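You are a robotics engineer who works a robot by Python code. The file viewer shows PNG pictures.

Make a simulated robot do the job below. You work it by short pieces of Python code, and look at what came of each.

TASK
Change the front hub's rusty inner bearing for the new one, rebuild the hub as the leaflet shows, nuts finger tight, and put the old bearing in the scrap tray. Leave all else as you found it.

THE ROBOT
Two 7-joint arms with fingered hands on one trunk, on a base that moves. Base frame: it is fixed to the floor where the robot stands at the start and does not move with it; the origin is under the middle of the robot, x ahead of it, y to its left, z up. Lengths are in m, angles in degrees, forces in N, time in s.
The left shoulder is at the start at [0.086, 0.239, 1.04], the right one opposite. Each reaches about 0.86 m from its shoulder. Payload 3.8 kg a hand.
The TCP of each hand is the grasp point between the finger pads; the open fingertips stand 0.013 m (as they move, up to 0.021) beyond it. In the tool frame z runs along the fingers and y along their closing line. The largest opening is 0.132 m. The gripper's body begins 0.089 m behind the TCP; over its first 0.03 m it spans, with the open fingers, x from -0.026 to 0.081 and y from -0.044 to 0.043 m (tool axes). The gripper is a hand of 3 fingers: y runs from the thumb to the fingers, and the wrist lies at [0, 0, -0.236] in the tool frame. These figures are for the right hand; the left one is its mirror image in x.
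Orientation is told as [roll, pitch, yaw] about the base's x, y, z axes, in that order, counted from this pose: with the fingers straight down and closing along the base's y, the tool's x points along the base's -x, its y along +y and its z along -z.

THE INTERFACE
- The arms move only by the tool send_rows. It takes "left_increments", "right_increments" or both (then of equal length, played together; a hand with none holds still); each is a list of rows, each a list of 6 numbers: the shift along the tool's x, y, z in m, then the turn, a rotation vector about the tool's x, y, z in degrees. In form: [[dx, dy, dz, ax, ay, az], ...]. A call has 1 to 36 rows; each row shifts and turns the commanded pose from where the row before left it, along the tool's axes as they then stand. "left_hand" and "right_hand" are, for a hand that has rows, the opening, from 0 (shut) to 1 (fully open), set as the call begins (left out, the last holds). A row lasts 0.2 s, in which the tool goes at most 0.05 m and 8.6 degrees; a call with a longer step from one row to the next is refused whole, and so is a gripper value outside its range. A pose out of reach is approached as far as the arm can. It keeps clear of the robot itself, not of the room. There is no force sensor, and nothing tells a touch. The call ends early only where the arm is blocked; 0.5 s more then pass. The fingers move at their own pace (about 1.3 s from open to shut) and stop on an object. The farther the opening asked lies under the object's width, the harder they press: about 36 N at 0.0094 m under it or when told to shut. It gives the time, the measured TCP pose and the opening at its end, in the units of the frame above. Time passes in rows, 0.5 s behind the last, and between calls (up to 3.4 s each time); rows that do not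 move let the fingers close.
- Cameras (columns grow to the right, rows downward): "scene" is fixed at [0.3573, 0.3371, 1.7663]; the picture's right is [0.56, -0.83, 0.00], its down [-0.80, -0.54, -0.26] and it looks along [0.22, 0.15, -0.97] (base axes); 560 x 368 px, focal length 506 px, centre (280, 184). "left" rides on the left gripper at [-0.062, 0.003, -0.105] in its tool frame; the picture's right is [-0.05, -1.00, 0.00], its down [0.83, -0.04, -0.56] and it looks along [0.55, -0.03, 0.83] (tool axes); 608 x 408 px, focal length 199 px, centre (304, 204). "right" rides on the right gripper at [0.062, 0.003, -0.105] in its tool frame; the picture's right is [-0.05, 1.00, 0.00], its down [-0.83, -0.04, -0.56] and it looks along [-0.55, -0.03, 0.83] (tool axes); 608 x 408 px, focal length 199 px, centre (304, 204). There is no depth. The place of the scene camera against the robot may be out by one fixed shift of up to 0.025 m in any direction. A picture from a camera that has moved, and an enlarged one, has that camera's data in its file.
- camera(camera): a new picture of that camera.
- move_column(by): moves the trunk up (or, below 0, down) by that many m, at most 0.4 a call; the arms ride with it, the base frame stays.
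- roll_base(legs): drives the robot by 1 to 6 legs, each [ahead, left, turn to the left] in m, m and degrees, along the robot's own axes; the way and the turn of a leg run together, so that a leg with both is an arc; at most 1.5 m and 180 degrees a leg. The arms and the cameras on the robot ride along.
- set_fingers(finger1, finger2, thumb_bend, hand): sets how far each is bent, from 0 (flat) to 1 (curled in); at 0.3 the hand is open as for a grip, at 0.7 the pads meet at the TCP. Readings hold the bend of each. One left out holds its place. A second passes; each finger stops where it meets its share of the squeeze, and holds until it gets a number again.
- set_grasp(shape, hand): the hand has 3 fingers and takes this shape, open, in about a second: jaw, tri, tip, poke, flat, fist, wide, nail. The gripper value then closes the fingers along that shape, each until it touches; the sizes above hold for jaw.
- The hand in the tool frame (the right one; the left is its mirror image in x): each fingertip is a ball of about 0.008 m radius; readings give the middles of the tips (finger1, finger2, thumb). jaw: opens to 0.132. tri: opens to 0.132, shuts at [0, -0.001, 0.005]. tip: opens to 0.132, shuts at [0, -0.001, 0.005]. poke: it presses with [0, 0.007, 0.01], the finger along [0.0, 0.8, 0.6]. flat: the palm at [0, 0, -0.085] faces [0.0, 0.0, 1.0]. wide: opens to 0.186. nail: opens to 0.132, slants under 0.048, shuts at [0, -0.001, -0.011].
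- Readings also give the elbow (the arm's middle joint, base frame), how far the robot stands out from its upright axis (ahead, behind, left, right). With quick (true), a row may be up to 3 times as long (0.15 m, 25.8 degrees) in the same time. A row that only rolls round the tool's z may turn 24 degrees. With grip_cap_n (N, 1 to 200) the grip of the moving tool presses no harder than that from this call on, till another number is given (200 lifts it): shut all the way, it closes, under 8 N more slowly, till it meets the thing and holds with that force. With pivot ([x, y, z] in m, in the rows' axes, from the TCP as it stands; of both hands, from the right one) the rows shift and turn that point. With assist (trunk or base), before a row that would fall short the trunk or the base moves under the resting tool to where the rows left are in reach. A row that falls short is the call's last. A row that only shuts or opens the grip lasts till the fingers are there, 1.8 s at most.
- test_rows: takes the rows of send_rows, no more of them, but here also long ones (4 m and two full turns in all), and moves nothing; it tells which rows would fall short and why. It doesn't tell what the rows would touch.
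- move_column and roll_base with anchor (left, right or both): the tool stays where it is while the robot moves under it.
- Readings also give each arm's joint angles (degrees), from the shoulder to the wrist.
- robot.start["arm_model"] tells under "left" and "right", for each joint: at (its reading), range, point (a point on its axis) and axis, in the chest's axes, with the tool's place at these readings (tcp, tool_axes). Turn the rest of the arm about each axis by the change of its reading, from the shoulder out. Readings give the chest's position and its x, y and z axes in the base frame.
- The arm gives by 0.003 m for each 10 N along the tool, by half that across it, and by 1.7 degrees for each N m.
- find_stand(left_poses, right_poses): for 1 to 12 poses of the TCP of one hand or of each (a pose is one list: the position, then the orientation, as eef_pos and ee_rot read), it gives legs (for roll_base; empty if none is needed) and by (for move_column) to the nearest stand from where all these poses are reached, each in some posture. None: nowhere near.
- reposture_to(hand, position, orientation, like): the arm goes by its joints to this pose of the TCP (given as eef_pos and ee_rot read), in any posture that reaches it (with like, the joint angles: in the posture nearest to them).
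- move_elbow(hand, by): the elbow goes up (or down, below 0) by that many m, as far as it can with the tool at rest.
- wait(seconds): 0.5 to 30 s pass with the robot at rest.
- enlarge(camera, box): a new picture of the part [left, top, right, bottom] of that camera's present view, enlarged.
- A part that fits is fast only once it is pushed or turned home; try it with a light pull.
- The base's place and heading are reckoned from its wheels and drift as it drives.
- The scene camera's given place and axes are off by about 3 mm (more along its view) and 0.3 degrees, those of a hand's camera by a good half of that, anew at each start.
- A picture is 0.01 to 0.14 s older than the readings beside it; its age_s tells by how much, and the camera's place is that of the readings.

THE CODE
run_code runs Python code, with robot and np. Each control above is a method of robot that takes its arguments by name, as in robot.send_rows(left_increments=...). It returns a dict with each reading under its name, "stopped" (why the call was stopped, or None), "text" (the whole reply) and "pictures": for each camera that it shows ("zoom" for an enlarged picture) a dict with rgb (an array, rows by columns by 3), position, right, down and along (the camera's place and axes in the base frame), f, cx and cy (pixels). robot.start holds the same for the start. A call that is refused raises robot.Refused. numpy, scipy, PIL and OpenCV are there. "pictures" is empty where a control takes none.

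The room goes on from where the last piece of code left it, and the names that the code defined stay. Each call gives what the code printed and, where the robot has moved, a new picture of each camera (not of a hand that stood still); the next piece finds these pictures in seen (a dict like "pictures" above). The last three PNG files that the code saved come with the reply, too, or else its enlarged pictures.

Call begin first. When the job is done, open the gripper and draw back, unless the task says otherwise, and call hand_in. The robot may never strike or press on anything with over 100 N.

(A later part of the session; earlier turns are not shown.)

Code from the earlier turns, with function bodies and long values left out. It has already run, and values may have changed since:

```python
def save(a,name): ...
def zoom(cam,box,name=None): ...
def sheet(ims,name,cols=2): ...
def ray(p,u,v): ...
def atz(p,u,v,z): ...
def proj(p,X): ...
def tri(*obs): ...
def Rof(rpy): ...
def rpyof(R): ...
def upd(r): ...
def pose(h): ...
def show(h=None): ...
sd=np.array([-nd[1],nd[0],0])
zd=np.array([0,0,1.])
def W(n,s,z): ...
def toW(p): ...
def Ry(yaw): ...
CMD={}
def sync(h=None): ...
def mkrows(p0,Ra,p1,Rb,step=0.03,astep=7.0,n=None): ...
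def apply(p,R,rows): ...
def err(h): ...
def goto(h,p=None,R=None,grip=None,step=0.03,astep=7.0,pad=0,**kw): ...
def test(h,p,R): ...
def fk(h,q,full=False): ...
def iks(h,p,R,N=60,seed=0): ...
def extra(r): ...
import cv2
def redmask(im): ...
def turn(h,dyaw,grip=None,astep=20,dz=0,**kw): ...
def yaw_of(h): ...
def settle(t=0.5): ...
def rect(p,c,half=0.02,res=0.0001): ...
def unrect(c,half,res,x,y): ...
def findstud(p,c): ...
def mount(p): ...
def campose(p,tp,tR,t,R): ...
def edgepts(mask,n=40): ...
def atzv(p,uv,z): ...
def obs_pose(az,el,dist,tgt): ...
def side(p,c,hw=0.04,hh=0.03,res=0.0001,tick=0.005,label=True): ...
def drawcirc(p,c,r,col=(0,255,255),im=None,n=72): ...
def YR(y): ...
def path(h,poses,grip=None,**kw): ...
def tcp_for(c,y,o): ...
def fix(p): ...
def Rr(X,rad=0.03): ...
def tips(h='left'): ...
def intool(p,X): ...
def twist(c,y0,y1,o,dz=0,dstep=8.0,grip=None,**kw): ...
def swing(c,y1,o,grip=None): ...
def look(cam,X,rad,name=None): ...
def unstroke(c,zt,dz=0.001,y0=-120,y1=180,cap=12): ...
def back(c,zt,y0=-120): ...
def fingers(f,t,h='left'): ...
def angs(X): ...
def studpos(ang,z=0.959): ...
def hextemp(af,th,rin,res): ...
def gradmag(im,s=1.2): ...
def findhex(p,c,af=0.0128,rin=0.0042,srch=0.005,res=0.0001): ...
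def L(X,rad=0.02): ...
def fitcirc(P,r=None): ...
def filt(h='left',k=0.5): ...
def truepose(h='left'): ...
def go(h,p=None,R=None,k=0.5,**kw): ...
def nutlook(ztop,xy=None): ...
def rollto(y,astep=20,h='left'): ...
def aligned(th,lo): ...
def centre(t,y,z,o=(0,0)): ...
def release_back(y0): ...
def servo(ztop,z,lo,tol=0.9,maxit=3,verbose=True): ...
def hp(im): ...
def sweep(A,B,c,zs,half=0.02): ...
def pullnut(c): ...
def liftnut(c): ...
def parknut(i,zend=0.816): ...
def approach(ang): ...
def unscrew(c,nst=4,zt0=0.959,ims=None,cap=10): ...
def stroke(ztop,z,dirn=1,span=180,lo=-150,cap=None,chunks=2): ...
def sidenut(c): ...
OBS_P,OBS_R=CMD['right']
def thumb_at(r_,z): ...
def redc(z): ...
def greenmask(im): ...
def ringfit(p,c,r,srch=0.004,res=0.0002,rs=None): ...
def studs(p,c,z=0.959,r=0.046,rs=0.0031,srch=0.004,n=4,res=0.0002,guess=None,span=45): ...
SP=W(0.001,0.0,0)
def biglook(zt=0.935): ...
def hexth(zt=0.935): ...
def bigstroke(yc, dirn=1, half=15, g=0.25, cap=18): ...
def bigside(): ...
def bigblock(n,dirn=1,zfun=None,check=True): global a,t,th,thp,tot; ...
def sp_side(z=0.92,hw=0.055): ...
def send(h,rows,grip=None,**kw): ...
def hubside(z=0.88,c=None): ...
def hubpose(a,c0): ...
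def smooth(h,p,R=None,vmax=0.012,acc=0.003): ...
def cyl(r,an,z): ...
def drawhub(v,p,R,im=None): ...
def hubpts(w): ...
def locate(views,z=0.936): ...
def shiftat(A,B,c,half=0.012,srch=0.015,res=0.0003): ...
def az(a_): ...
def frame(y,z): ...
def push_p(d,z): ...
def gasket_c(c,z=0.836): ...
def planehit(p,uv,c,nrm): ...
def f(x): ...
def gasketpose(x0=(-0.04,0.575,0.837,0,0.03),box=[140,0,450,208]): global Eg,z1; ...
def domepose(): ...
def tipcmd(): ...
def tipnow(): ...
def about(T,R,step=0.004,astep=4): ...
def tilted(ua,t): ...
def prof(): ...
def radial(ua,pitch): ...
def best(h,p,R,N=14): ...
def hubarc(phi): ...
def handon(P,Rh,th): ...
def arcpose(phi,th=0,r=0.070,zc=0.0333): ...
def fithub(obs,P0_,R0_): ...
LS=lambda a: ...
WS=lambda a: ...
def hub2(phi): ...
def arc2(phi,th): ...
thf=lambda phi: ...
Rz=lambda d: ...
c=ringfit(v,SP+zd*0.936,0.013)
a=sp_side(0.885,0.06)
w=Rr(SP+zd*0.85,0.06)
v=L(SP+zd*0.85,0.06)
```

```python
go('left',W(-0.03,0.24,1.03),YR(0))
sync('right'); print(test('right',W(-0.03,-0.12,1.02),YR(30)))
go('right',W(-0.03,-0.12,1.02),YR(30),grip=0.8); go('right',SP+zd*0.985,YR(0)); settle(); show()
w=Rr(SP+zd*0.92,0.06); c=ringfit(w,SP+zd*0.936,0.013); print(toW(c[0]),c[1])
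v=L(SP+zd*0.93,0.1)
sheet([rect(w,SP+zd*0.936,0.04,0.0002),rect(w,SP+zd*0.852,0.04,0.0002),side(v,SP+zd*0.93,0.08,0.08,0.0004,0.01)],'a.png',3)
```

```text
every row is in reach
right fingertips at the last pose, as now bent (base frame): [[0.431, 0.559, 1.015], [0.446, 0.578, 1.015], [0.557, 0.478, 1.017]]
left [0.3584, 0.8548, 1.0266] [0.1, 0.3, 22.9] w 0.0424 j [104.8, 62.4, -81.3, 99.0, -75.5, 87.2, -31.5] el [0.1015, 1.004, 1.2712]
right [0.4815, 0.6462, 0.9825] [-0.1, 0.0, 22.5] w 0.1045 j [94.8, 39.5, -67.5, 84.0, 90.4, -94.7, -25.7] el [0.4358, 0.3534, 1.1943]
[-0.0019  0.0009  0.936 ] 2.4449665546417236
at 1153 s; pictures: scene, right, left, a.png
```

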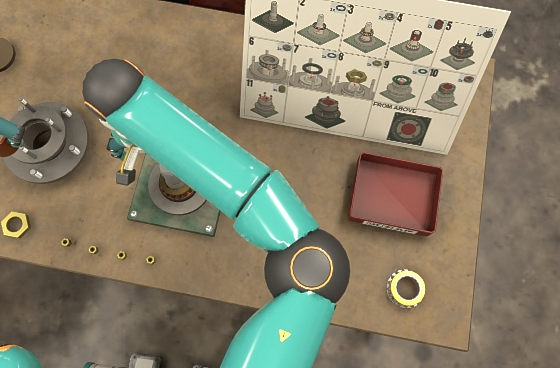

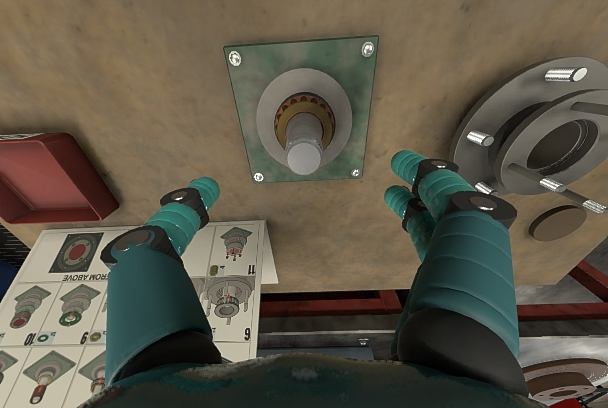

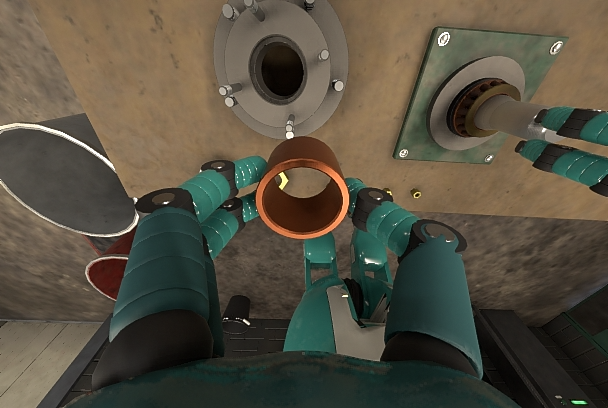

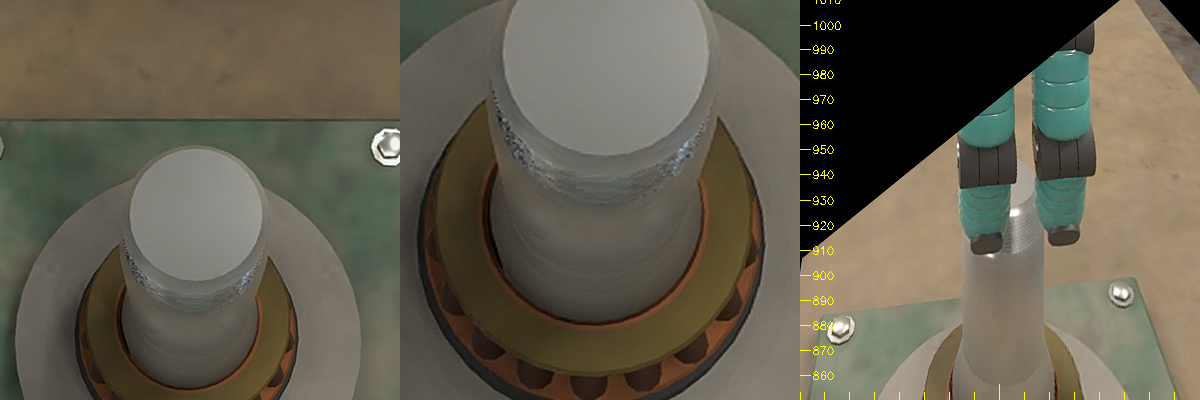

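```python
sync('right'); go('right',SP+zd*0.94,YR(0),grip=0.7); print(err('right'))
go('right',SP+zd*0.88,YR(0),step=0.015); print(err('right'))
go('right',SP+zd*0.857,YR(0),step=0.006); print(err('right'))
goto('right',SP+zd*0.853,YR(0),step=0.002); print(err('right')); filt('right')
go('left',W(-0.03,0.24,1.03),YR(0)); v=L(SP+zd*0.89,0.1); w=Rr(SP+zd*0.85,0.06); show('right')
sheet([w['rgb'],side(v,SP+zd*0.89,0.1,0.08,0.0004,0.01)],'a.png',2)
```

```text
(array([-1.5623, -1.0197, -0.7   ]), array([-0.0462, -0.0192, -0.1   ]))
(array([-0.9123,  0.4303,  1.95  ]), array([-0.0266, -0.0655,  0.2   ]))
(array([-0.0623,  0.2303,  1.05  ]), array([-0.0266, -0.0655,  0.2   ]))
(array([0.3754, 0.2606, 0.7   ]), array([ 0.3309,  0.246 , -0.2003]))
right [0.4794, 0.646, 0.8539] [0.4, 0.1, 22.5] w 0.0898 j [84.2, 35.4, -73.3, 81.4, 81.2, -83.5, -26.9] el [0.4304, 0.354, 1.1254]
at 1157 s; pictures: scene, right, a.png
```

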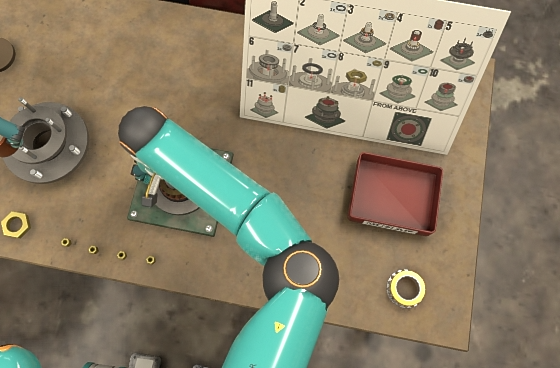

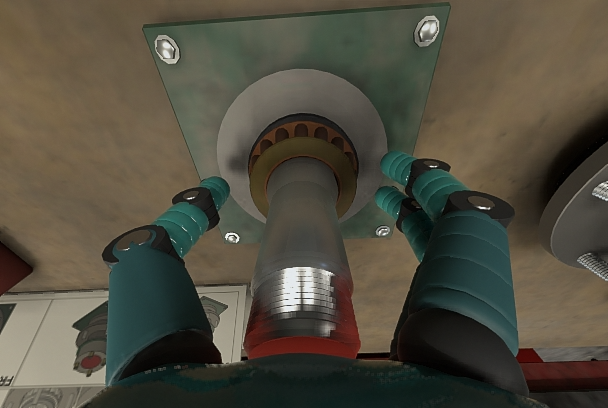

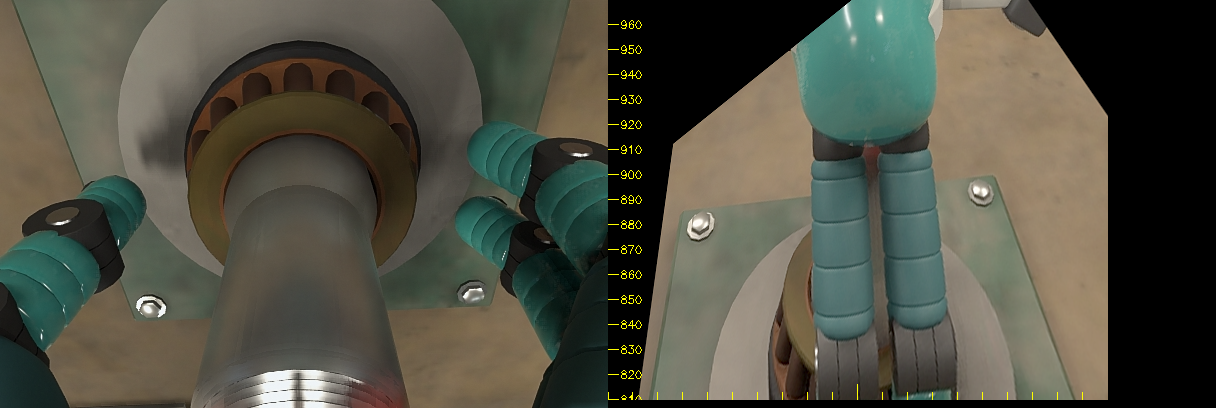

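```python
go('right',grip=0.38,pad=3,grip_cap_n=25); print(tips('right'),err('right'))
go('right',SP+zd*0.873,YR(0),step=0.003); print(err('right'),tips('right'))
v=L(SP+zd*0.86,0.06); w=Rr(SP+zd*0.87,0.06); show('right')
sheet([w['rgb'],v['rgb']],'a.png',2)
```

```text
[[ 12.7  35.    5.4]
 [-11.5  35.3   4.7]
 [  0.4 -38.7   3.9]] (array([0.0439, 0.1151, 0.375 ]), array([ 0.0827,  0.0615, -0.0501]))
(array([-0.2123,  0.2303, -0.75  ]), array([ 0. ,  0. , -0.1])) [[ 12.7  35.    5.4]
 [-11.5  36.    5. ]
 [  0.4 -38.7   3.9]]
right [0.4786, 0.6461, 0.8715] [0.0, 0.0, 22.5] w 0.057 j [86.1, 36.0, -73.5, 82.3, 82.8, -84.8, -26.2] el [0.4299, 0.3539, 1.1395]
at 1161 s; pictures: scene, right, a.png
```

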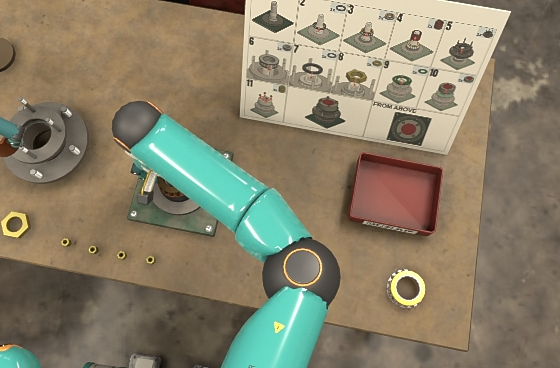

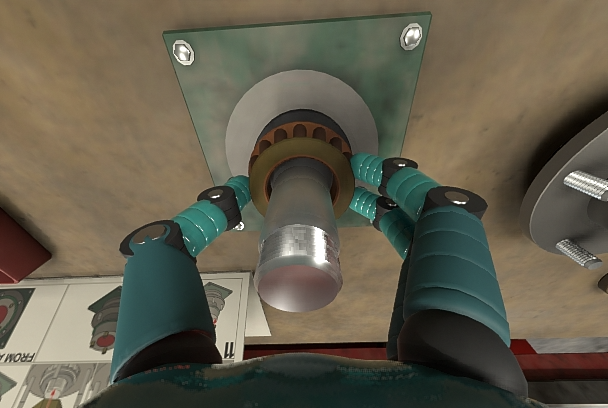

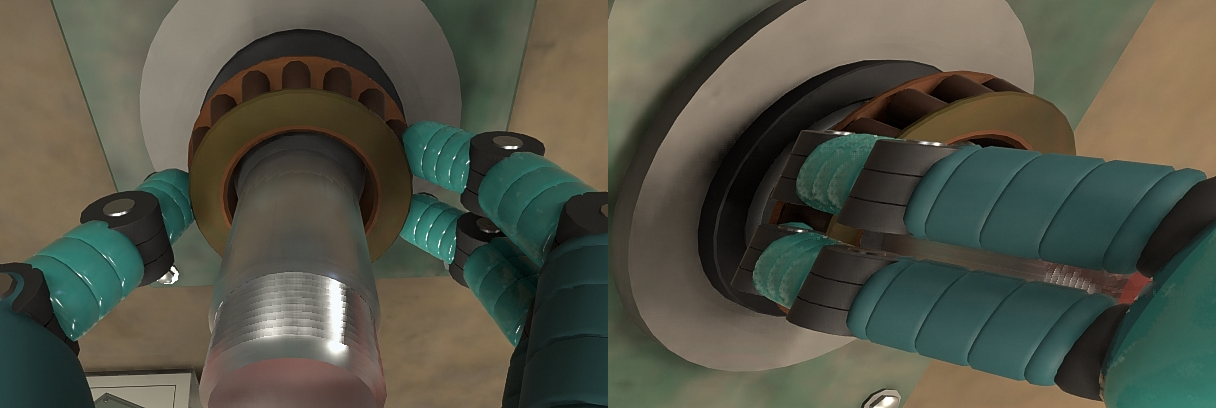

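```python
go('right',SP+zd*0.985,YR(0),step=0.008); print(err('right'),tips('right'))
smooth('right',W(0.0,-0.39,0.985),YR(0),vmax=0.04); filt('right'); settle(); show('right')
w=Rr(W(0,-0.40,0.80),0.2); s_=look('scene',W(-0.03,-0.40,0.8),0.15)
sheet([rect(w,W(0.0,-0.40,0.80),0.16,0.0006),rect(s_,W(0.0,-0.40,0.80),0.16,0.0006)],'a.png',2)
```

```text
(array([-0.6123, -0.0697, -0.2   ]), array([ 0.0462,  0.0192, -0.1   ])) [[ 12.7  35.    5.4]
 [-11.8  34.7   4.7]
 [  0.4 -38.7   3.9]]
right [0.6316, 0.2863, 0.9839] [0.0, 0.0, 23.1] w 0.0568 j [79.5, 80.8, -64.1, 78.3, 96.0, -90.7, -74.3] el [0.3807, 0.1229, 1.2161]
at 1168 s; pictures: scene, right, a.png
```

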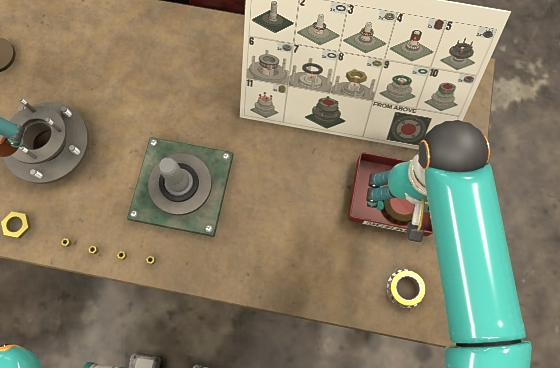

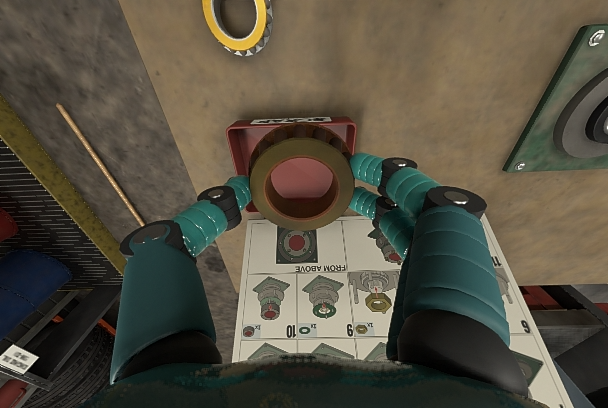

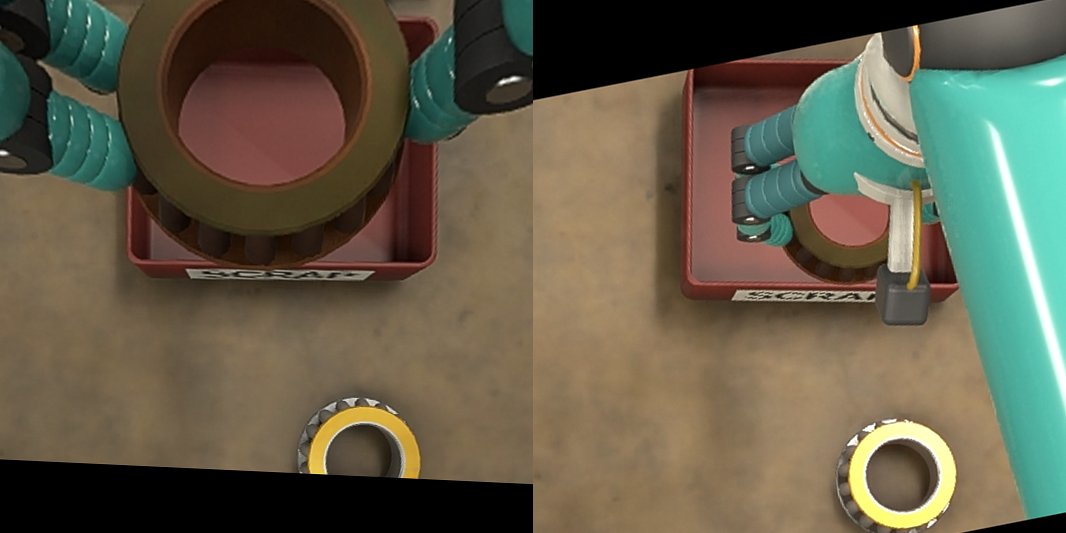

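```python
TR=W(0.05,-0.407,0)
print(test('right',TR+zd*0.828,YR(0)))
go('right',TR+zd*0.90,YR(0)); go('right',TR+zd*0.845,YR(0),step=0.012); print(err('right'))
w=Rr(TR+zd*0.82,0.12)
goto('right',TR+zd*0.828,YR(0),step=0.003); print(err('right')); filt('right'); show('right')
sheet([w['rgb'],Rr(TR+zd*0.82,0.12)['rgb']],'a.png',2)
```

```text
every row is in reach
right fingertips at the last pose, as now bent (base frame): [[0.658, 0.317, 0.824], [0.68, 0.326, 0.824], [0.698, 0.253, 0.825]]
(array([-0.6464,  0.5621, -1.05  ]), array([-0.0267, -0.0655,  0.15  ]))
(array([ 0.6073,  2.4242, -0.5   ]), array([-0.0533, -0.131 ,  0.2999]))
right [0.6819, 0.2915, 0.8275] [-0.1, -0.1, 23.0] w 0.0566 j [70.3, 62.7, -67.4, 52.9, 90.5, -76.7, -86.0] el [0.4114, 0.1844, 1.1322]
at 1172 s; pictures: scene, right, a.png
```

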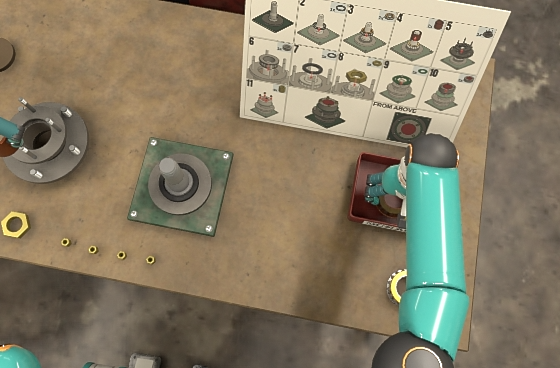

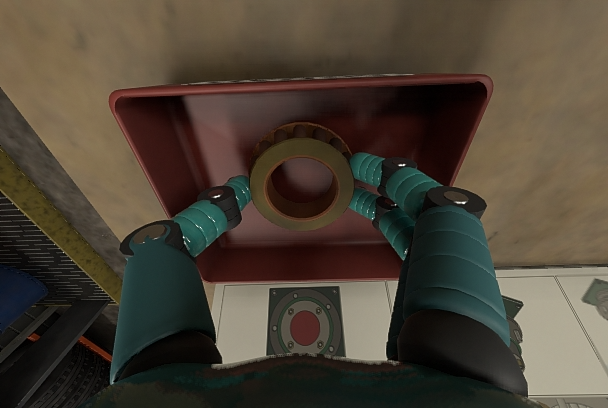

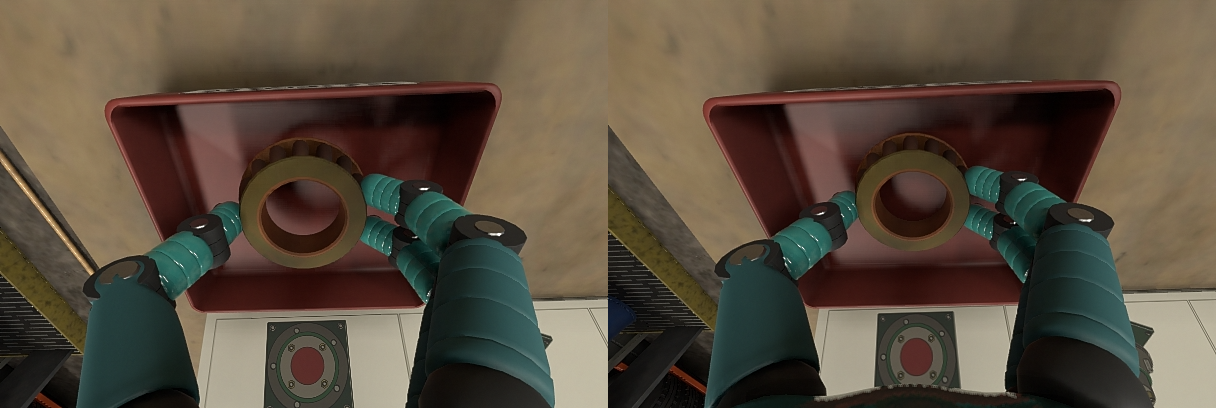

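```python
goto('right',TR+zd*0.8255,YR(0),step=0.002); print(err('right')); filt('right')
go('right',grip=0.52,pad=2); go('right',TR+zd*0.93,YR(0),step=0.02)
a=Rr(TR+zd*0.82,0.12)['rgb']
NB=W(-0.12,-0.457,0)
go('right',NB+zd*0.93,YR(0),grip=0.7); go('right',NB+zd*0.88,YR(0)); settle(); show('right')
w=Rr(NB+zd*0.81,0.06); c=ringfit(w,NB+zd*0.821,0.0315,srch=0.012,rs=[0.0315,0.0225]); print(toW(c[0]),c[1])
sheet([a,w['rgb'],c[2]],'a.png',3)
```

```text
(array([ 1.4073, -0.5758, -0.5   ]), array([-0.0384,  0.0923, -0.2   ]))
right [0.5441, 0.1765, 0.8794] [0.0, 0.0, 23.1] w 0.09 j [54.9, 98.9, -64.5, 97.1, 98.9, -67.5, -78.1] el [0.3005, 0.042, 1.2231]
[-0.1128 -0.454   0.821 ] 3.268204927444458
at 1179 s; pictures: scene, right, a.png
```

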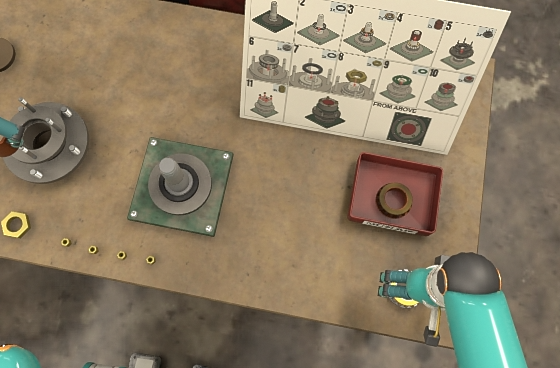

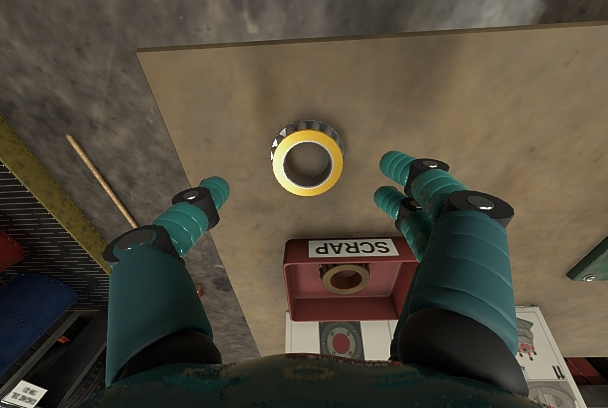

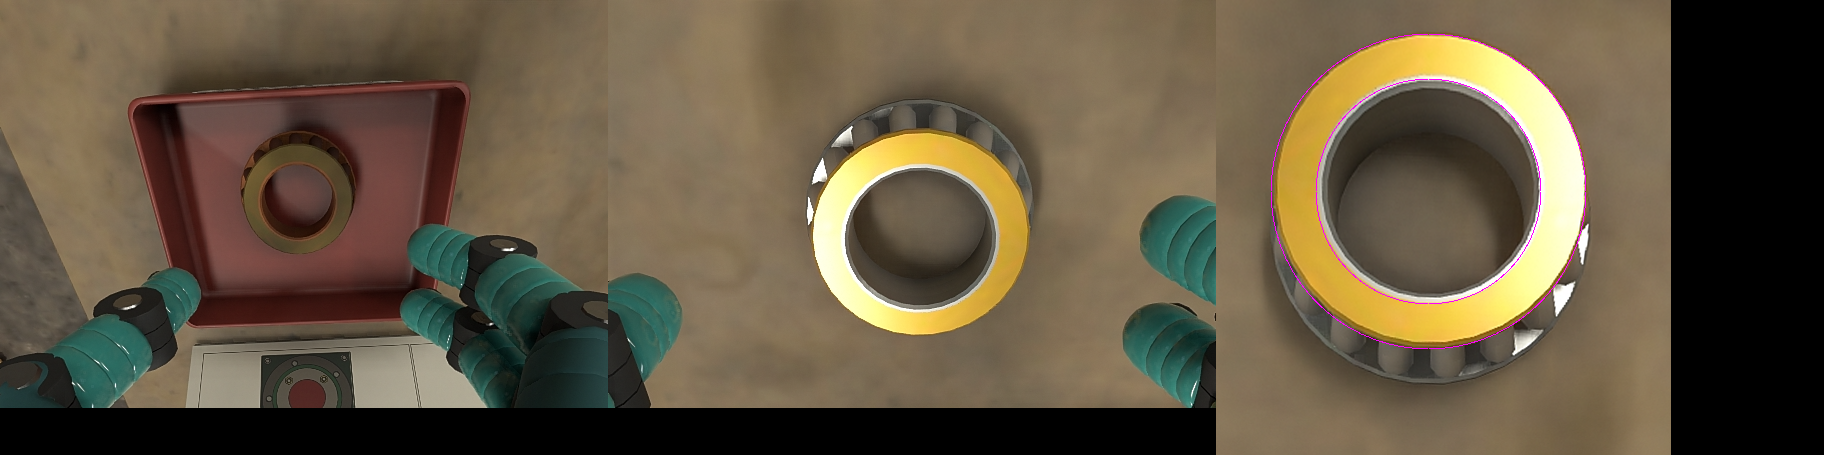

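```python
NB=W(-0.1125,-0.454,0)
go('right',NB+zd*0.84,YR(0),step=0.015); go('right',NB+zd*0.8225,YR(0),step=0.006); print(err('right'))
w=Rr(NB+zd*0.82,0.06); c=ringfit(w,NB+zd*0.821,0.031,srch=0.006,rs=[0.031,0.0228]); print(toW(c[0]),c[1],toW(pose('right')[0]))
go('right',grip=0.38,pad=3,grip_cap_n=25); print(tips('right'),err('right'))
go('right',NB+zd*0.85,YR(0),step=0.005); print(err('right'),tips('right'))
w2=Rr(NB+zd*0.85,0.06); c2=ringfit(w2,pose('right')[0]-zd*0.0015,0.031,srch=0.006,rs=[0.031,0.0228]); print((toW(c2[0])-toW(pose('right')[0]))*1000,c2[1])
sheet([w['rgb'],w2['rgb'],c2[2]],'a.png',3)
```

```text
(array([-0.0589, -0.0034,  0.85  ]), array([ 0.0654, -0.0269, -0.1   ]))
[-0.1118 -0.4543  0.821 ] 2.698193073272705 [-0.1126 -0.454   0.8242]
[[ 11.8  32.9   4.7]
 [-12.   35.3   5.8]
 [  0.1 -36.9   3.8]] (array([-0.0295,  0.1483,  0.625 ]), array([ 0.052 , -0.0596,  0.05  ]))
(array([ 0.1411,  0.0466, -1.05  ]), array([ 0.085 , -0.0726,  0.2501])) [[ 11.8  32.9   4.7]
 [-12.   35.3   5.8]
 [  0.1 -36.9   3.8]]
[-0.3 -1.5 -1.5] 2.3115155696868896
at 1185 s; pictures: scene, right, a.png
```

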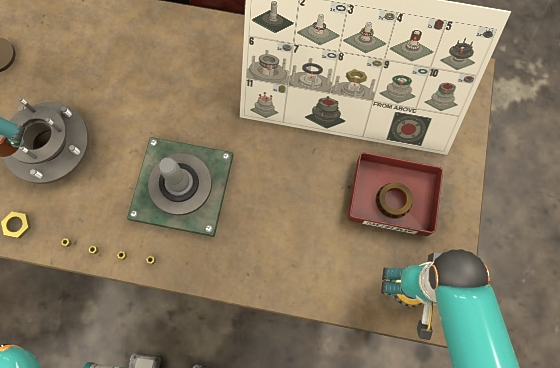

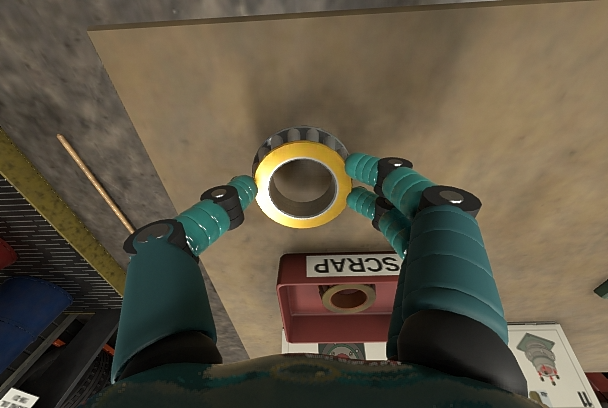

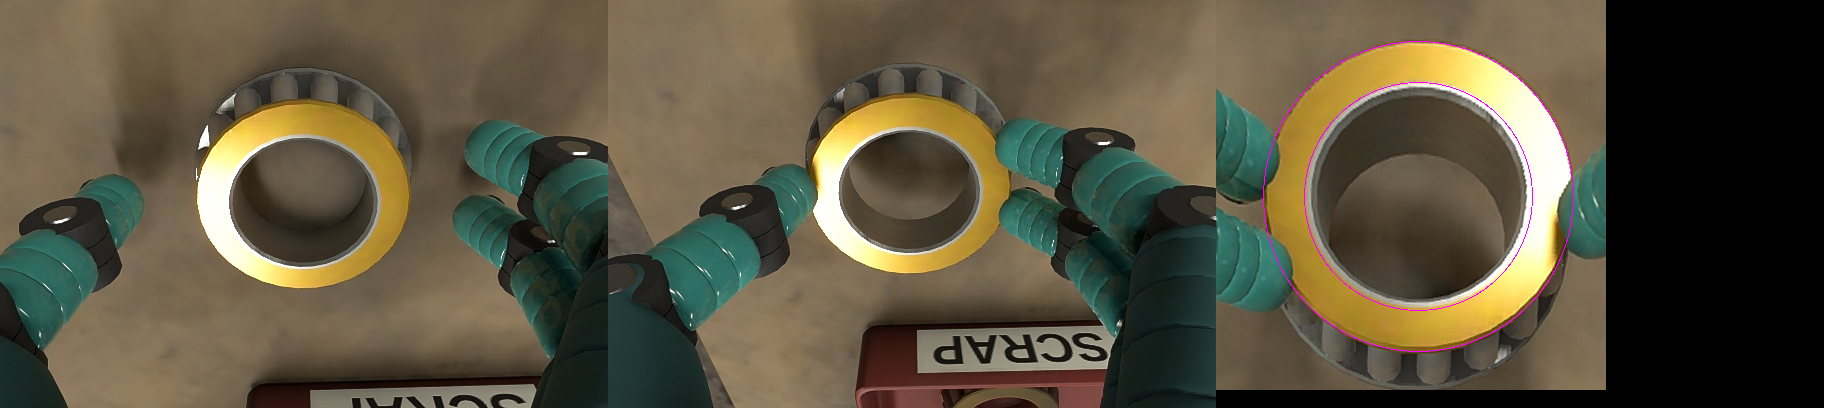

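```python
go('right',NB+zd*0.826,YR(0),step=0.005); print(err('right'))
goto('right',NB+zd*0.8235,YR(0),step=0.002); print(err('right')); filt('right')
go('right',grip=0.56,pad=2)
go('right',NB+zd*0.8185,YR(0),step=0.003); print(err('right'))
w=Rr(NB+zd*0.82,0.06)
for z in [0.815,0.818,0.821,0.824]:
    c=ringfit(w,NB+zd*z,0.031,srch=0.006,rs=[0.031,0.0228]); print(toW(c[0]),round(c[1],2),toW(pose('right')[0]))
sheet([w['rgb'],c[2]],'a.png',2)
```

```text
(array([ 0.8911, -0.4034, -0.65  ]), array([-0.0192,  0.0462, -0.1   ]))
(array([-0.9179, -0.9068,  0.8   ]), array([ 0.0923,  0.0384, -0.2   ]))
(array([ 0.2411, -0.8034, -0.15  ]), array([-0.0195,  0.0461,  0.2   ]))
[-0.108  -0.4561  0.815 ] 1.88 [-0.1127 -0.4557  0.8182]
[-0.1098 -0.4569  0.818 ] 2.23 [-0.1127 -0.4557  0.8182]
[-0.112  -0.4559  0.821 ] 2.56 [-0.1127 -0.4557  0.8182]
[-0.1138 -0.4543  0.824 ] 1.79 [-0.1127 -0.4557  0.8182]
at 1189 s; pictures: scene, right, a.png
```

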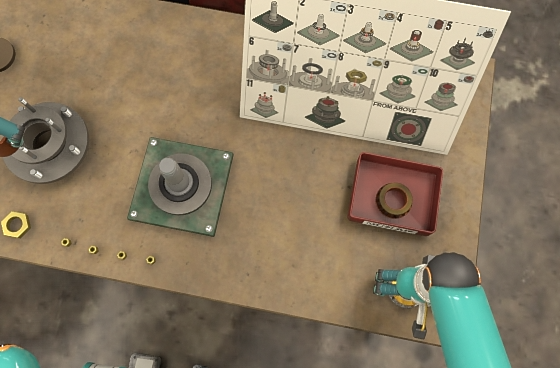

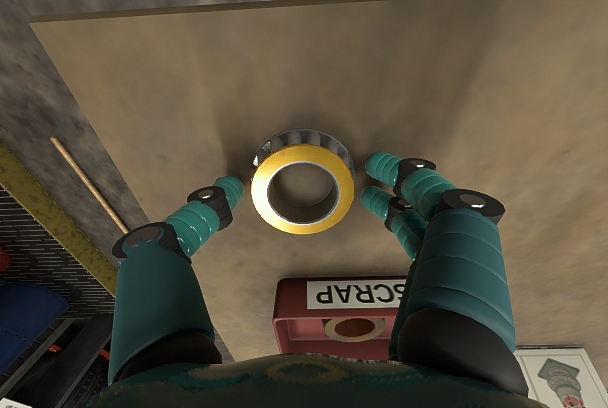

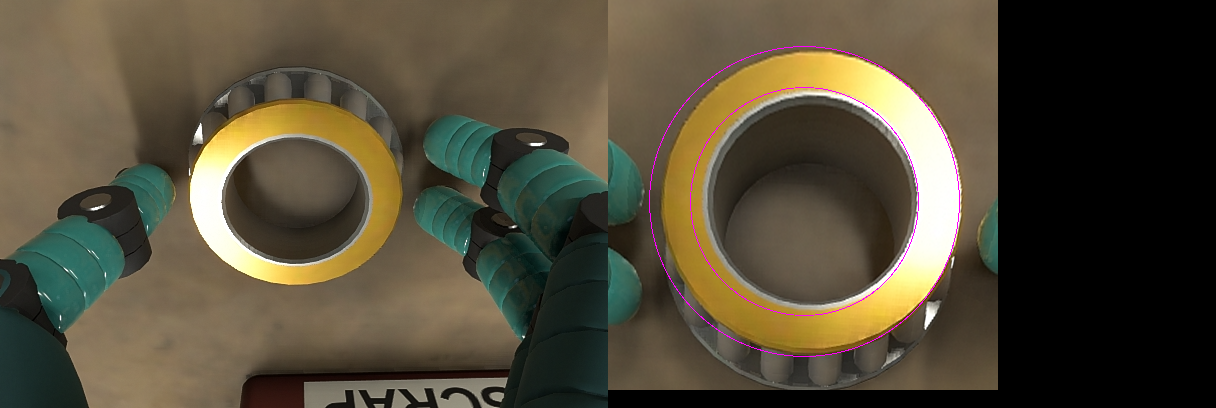

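```python
go('right',W(-0.112,-0.4555,0.8185),YR(0))
go('right',grip=0.36,pad=3,grip_cap_n=25); print(tips('right'),err('right'))
go('right',W(-0.112,-0.4555,0.85),YR(0),step=0.005); print(err('right'),tips('right'))
smooth('right',W(-0.10,-0.40,0.98),vmax=0.04); smooth('right',SP+zd*0.98,YR(0),vmax=0.04); filt('right'); go('right',SP+zd*0.97,YR(0)); settle(); print(err('right'),tips('right'))
w=Rr(SP+zd*0.96,0.06); T=pose('right')[0]
for dz in [0,0.002,0.004]:
    c=ringfit(w,T+zd*dz,0.031,srch=0.006,rs=[0.031,0.0228]); print(((toW(c[0])-toW(T))*1000).round(1),round(c[1],2))
v=L(SP+zd*0.94,0.07)
sheet([w['rgb'],side(v,SP+zd*0.94,0.07,0.05,0.00025,0.005)],'a.png',2)
```

```text
[[ 12.1  35.5   5.2]
 [-12.3  37.3   4.9]
 [  0.4 -36.6   4.1]] (array([ 0.2355, -0.079 , -0.125 ]), array([ 0.027 ,  0.0653, -0.0501]))
(array([-0.179, -0.308,  0.2  ]), array([-0.0384,  0.0923, -0.1   ])) [[ 12.1  35.5   5.2]
 [-12.3  37.3   4.9]
 [  0.4 -36.6   4.1]]
(array([-0.9623, -0.2697,  0.    ]), array([-0.0339, -0.1771,  0.1497])) [[ 12.1  35.5   5.2]
 [-12.3  37.3   4.9]
 [  0.4 -36.6   4.1]]
[3.5 1.5 0. ] 1.82
[1.5 0.9 2. ] 2.2
[-0.1  1.1  4. ] 2.37
at 1199 s; pictures: scene, right, a.png
```

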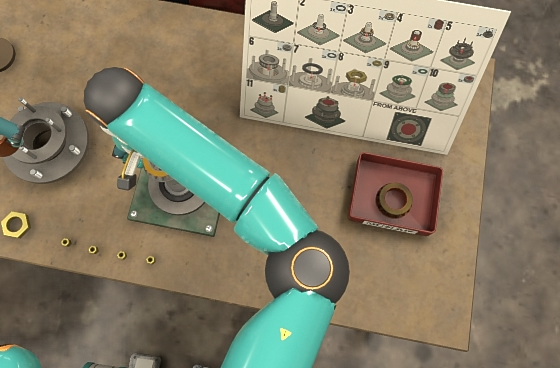

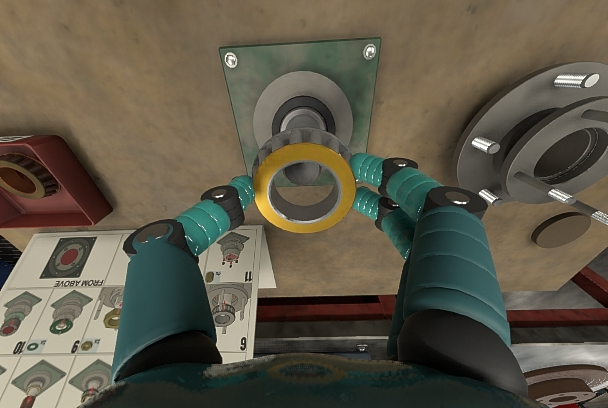

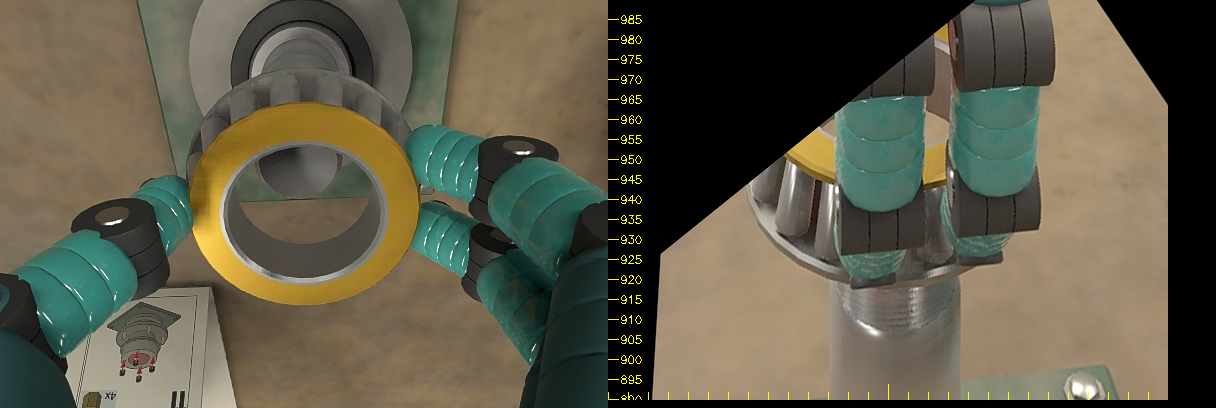

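```python
C=SP-sd*0.001
for z,st in [(0.93,0.008),(0.885,0.01),(0.868,0.004),(0.858,0.003),(0.853,0.002)]:
    goto('right',C+zd*z,YR(0),step=st); e=err('right'); print(z,e[0].round(1),e[1].round(2))
    if abs(e[0][2])>2.8: break
    filt('right')
w=Rr(SP+zd*0.85,0.06); v=L(SP+zd*0.845,0.06); print(tips('right'))
sheet([w['rgb'],v['rgb']],'a.png',2)
```

```text
0.93 [-1.2  1.1 -2. ] [ 0.02  0.22 -0.2 ]
0.885 [-0.9 -0.4  0.1] [-0.08  0.18 -0.2 ]
0.868 [-3.7 -0.   0.2] [-0.32  0.52 -0.2 ]
0.858 [-2.7 -1.2 -0.2] [ 0.18  0.08 -0.1 ]
0.853 [-2.3 -1.4  2.4] [0.28 0.12 0.  ]
[[ 12.1  35.5   5.2]
 [-12.3  37.3   4.9]
 [  0.4 -36.6   4.1]]
at 1206 s; pictures: scene, right, a.png
```

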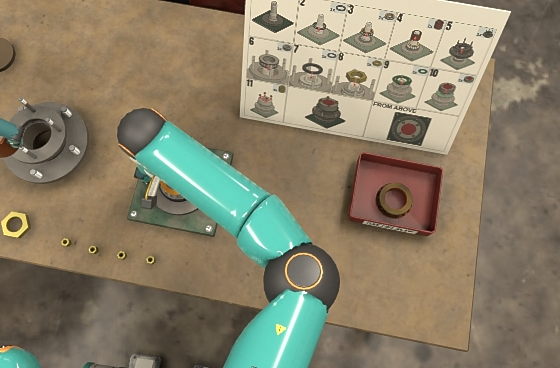

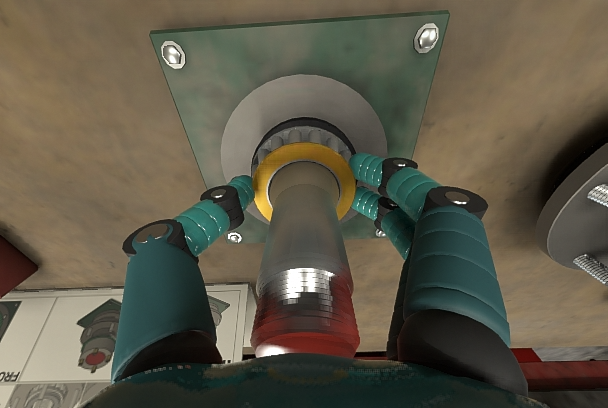

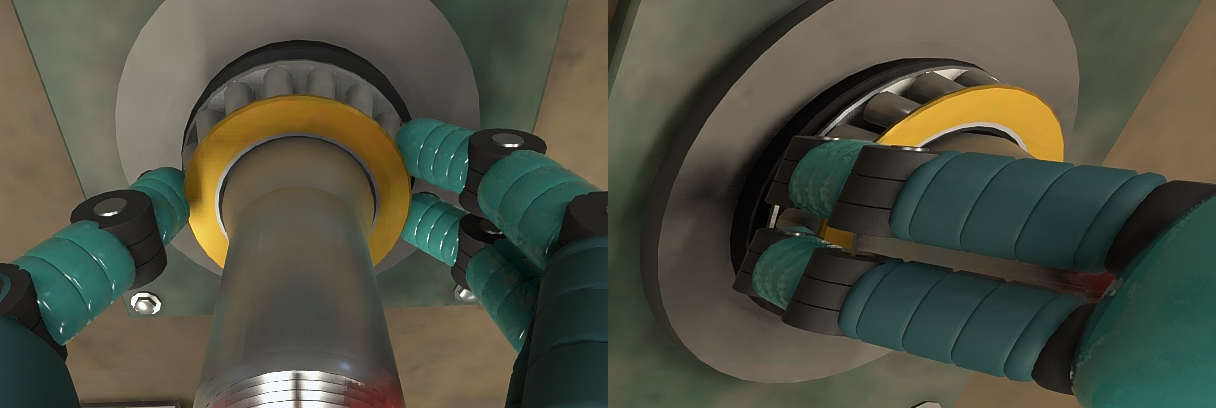

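```python
sync('right'); go('right',grip=0.62,pad=2); p_=CMD['right'][0]
go('right',p_+zd*0.12,step=0.02)
go('right',W(-0.03,-0.12,1.02),YR(30),grip=1.0); go('right',OBS_P,OBS_R); go('right',OBS_P,OBS_R); settle()
w=Rr(SP+zd*0.85,0.06); print(toW(w['position'])); show('right')
sheet([side(w,SP+zd*0.845,0.06,0.04,0.0002,0.005),L(SP+zd*0.845,0.06)['rgb']],'a.png',2)
```

```text
[-0.0777 -0.2857  1.014 ]
right [0.5042, 0.4685, 0.9867] [0.3, -46.5, 97.5] w 0.1316 j [48.2, 83.8, -38.5, 106.1, 123.4, -55.7, -143.9] el [0.336, 0.0703, 1.1596]
at 1214 s; pictures: scene, right, a.png
```

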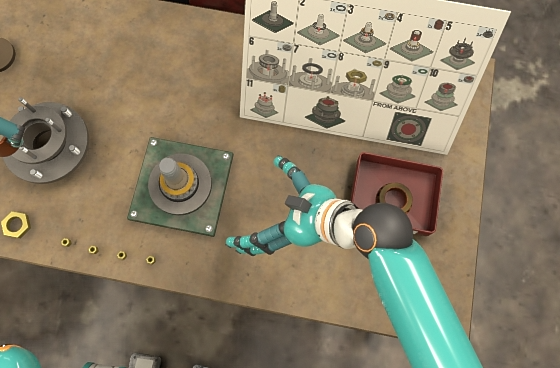

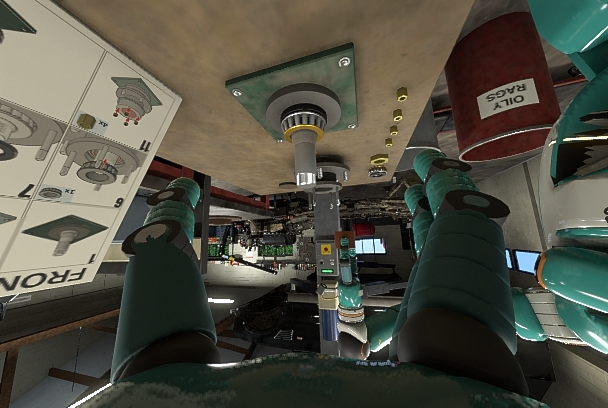

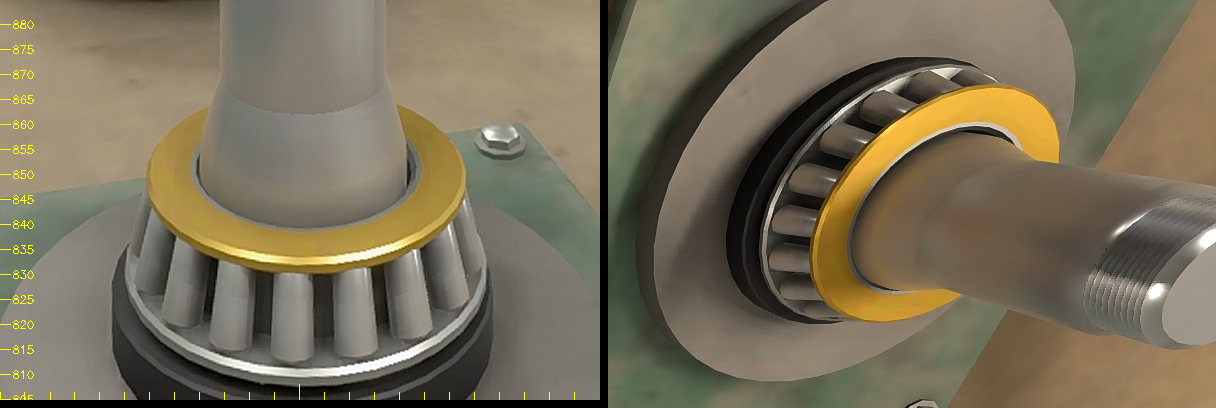

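```python
smooth('left',SP+zd*0.985,YR(0),vmax=0.04); filt('left'); go('left',SP+zd*0.975,YR(0)); settle()
a=side(Rr(SP+zd*0.95,0.06),SP+zd*0.95,0.06,0.04,0.0002,0.005)
for z,st in [(0.95,0.006),(0.905,0.01),(0.89,0.004),(0.8825,0.002)]:
    goto('left',SP+zd*z,YR(0),step=st); e=err('left'); print(z,e[0].round(1),e[1].round(2))
    if abs(e[0][2])>2.8: break
    filt('left')
sheet([a,side(Rr(SP+zd*0.87,0.06),SP+zd*0.87,0.06,0.04,0.0002,0.005)],'a.png',2)
```

```text
0.95 [0.4 0.2 0.1] [-0.01 -0.22  0.1 ]
0.905 [ 0.9 -0.2  0.3] [ 0.05  0.13 -0.2 ]
0.89 [ 0.9 -0.1 -0.1] [ 0.02  0.22 -0.2 ]
0.8825 [-0.8 -0.3  0.4] [-0.21  0.24 -0.1 ]
at 1222 s; pictures: scene, left, a.png
```

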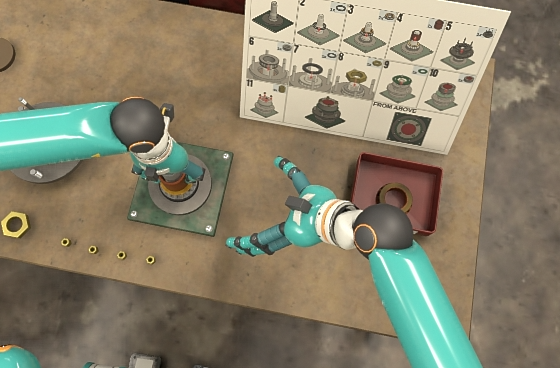

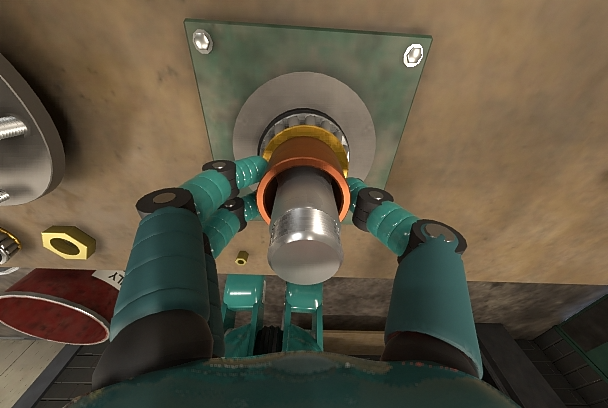

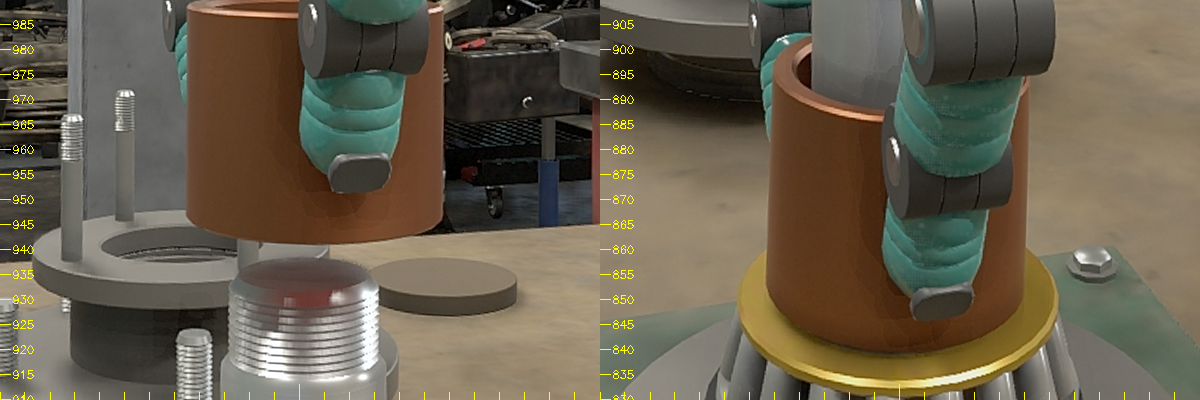

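```python
goto('left',SP+zd*0.881,YR(0),step=0.002); print(err('left')); filt('left')
go('left',grip=0.55,pad=2); go('left',SP+zd*1.0,step=0.02)
a=side(Rr(SP+zd*0.87,0.06),SP+zd*0.87,0.06,0.04,0.0002,0.005)
HC=W(0.025,0.267,0)
go('left',HC+zd*1.0,YR(0),grip=1.0); settle()
v=L(HC+zd*0.88,0.1)
sheet([a,rect(v,HC+zd*0.879,0.1,0.0004),rect(v,HC+zd*0.8385,0.1,0.0004),rect(v,HC+zd*0.936,0.1,0.0004)],'a.png',2)
```

```text
(array([-0.7246, -0.4394,  1.8   ]), array([-0.1691,  0.1464, -0.2998]))
at 1229 s; pictures: scene, left, a.png
```

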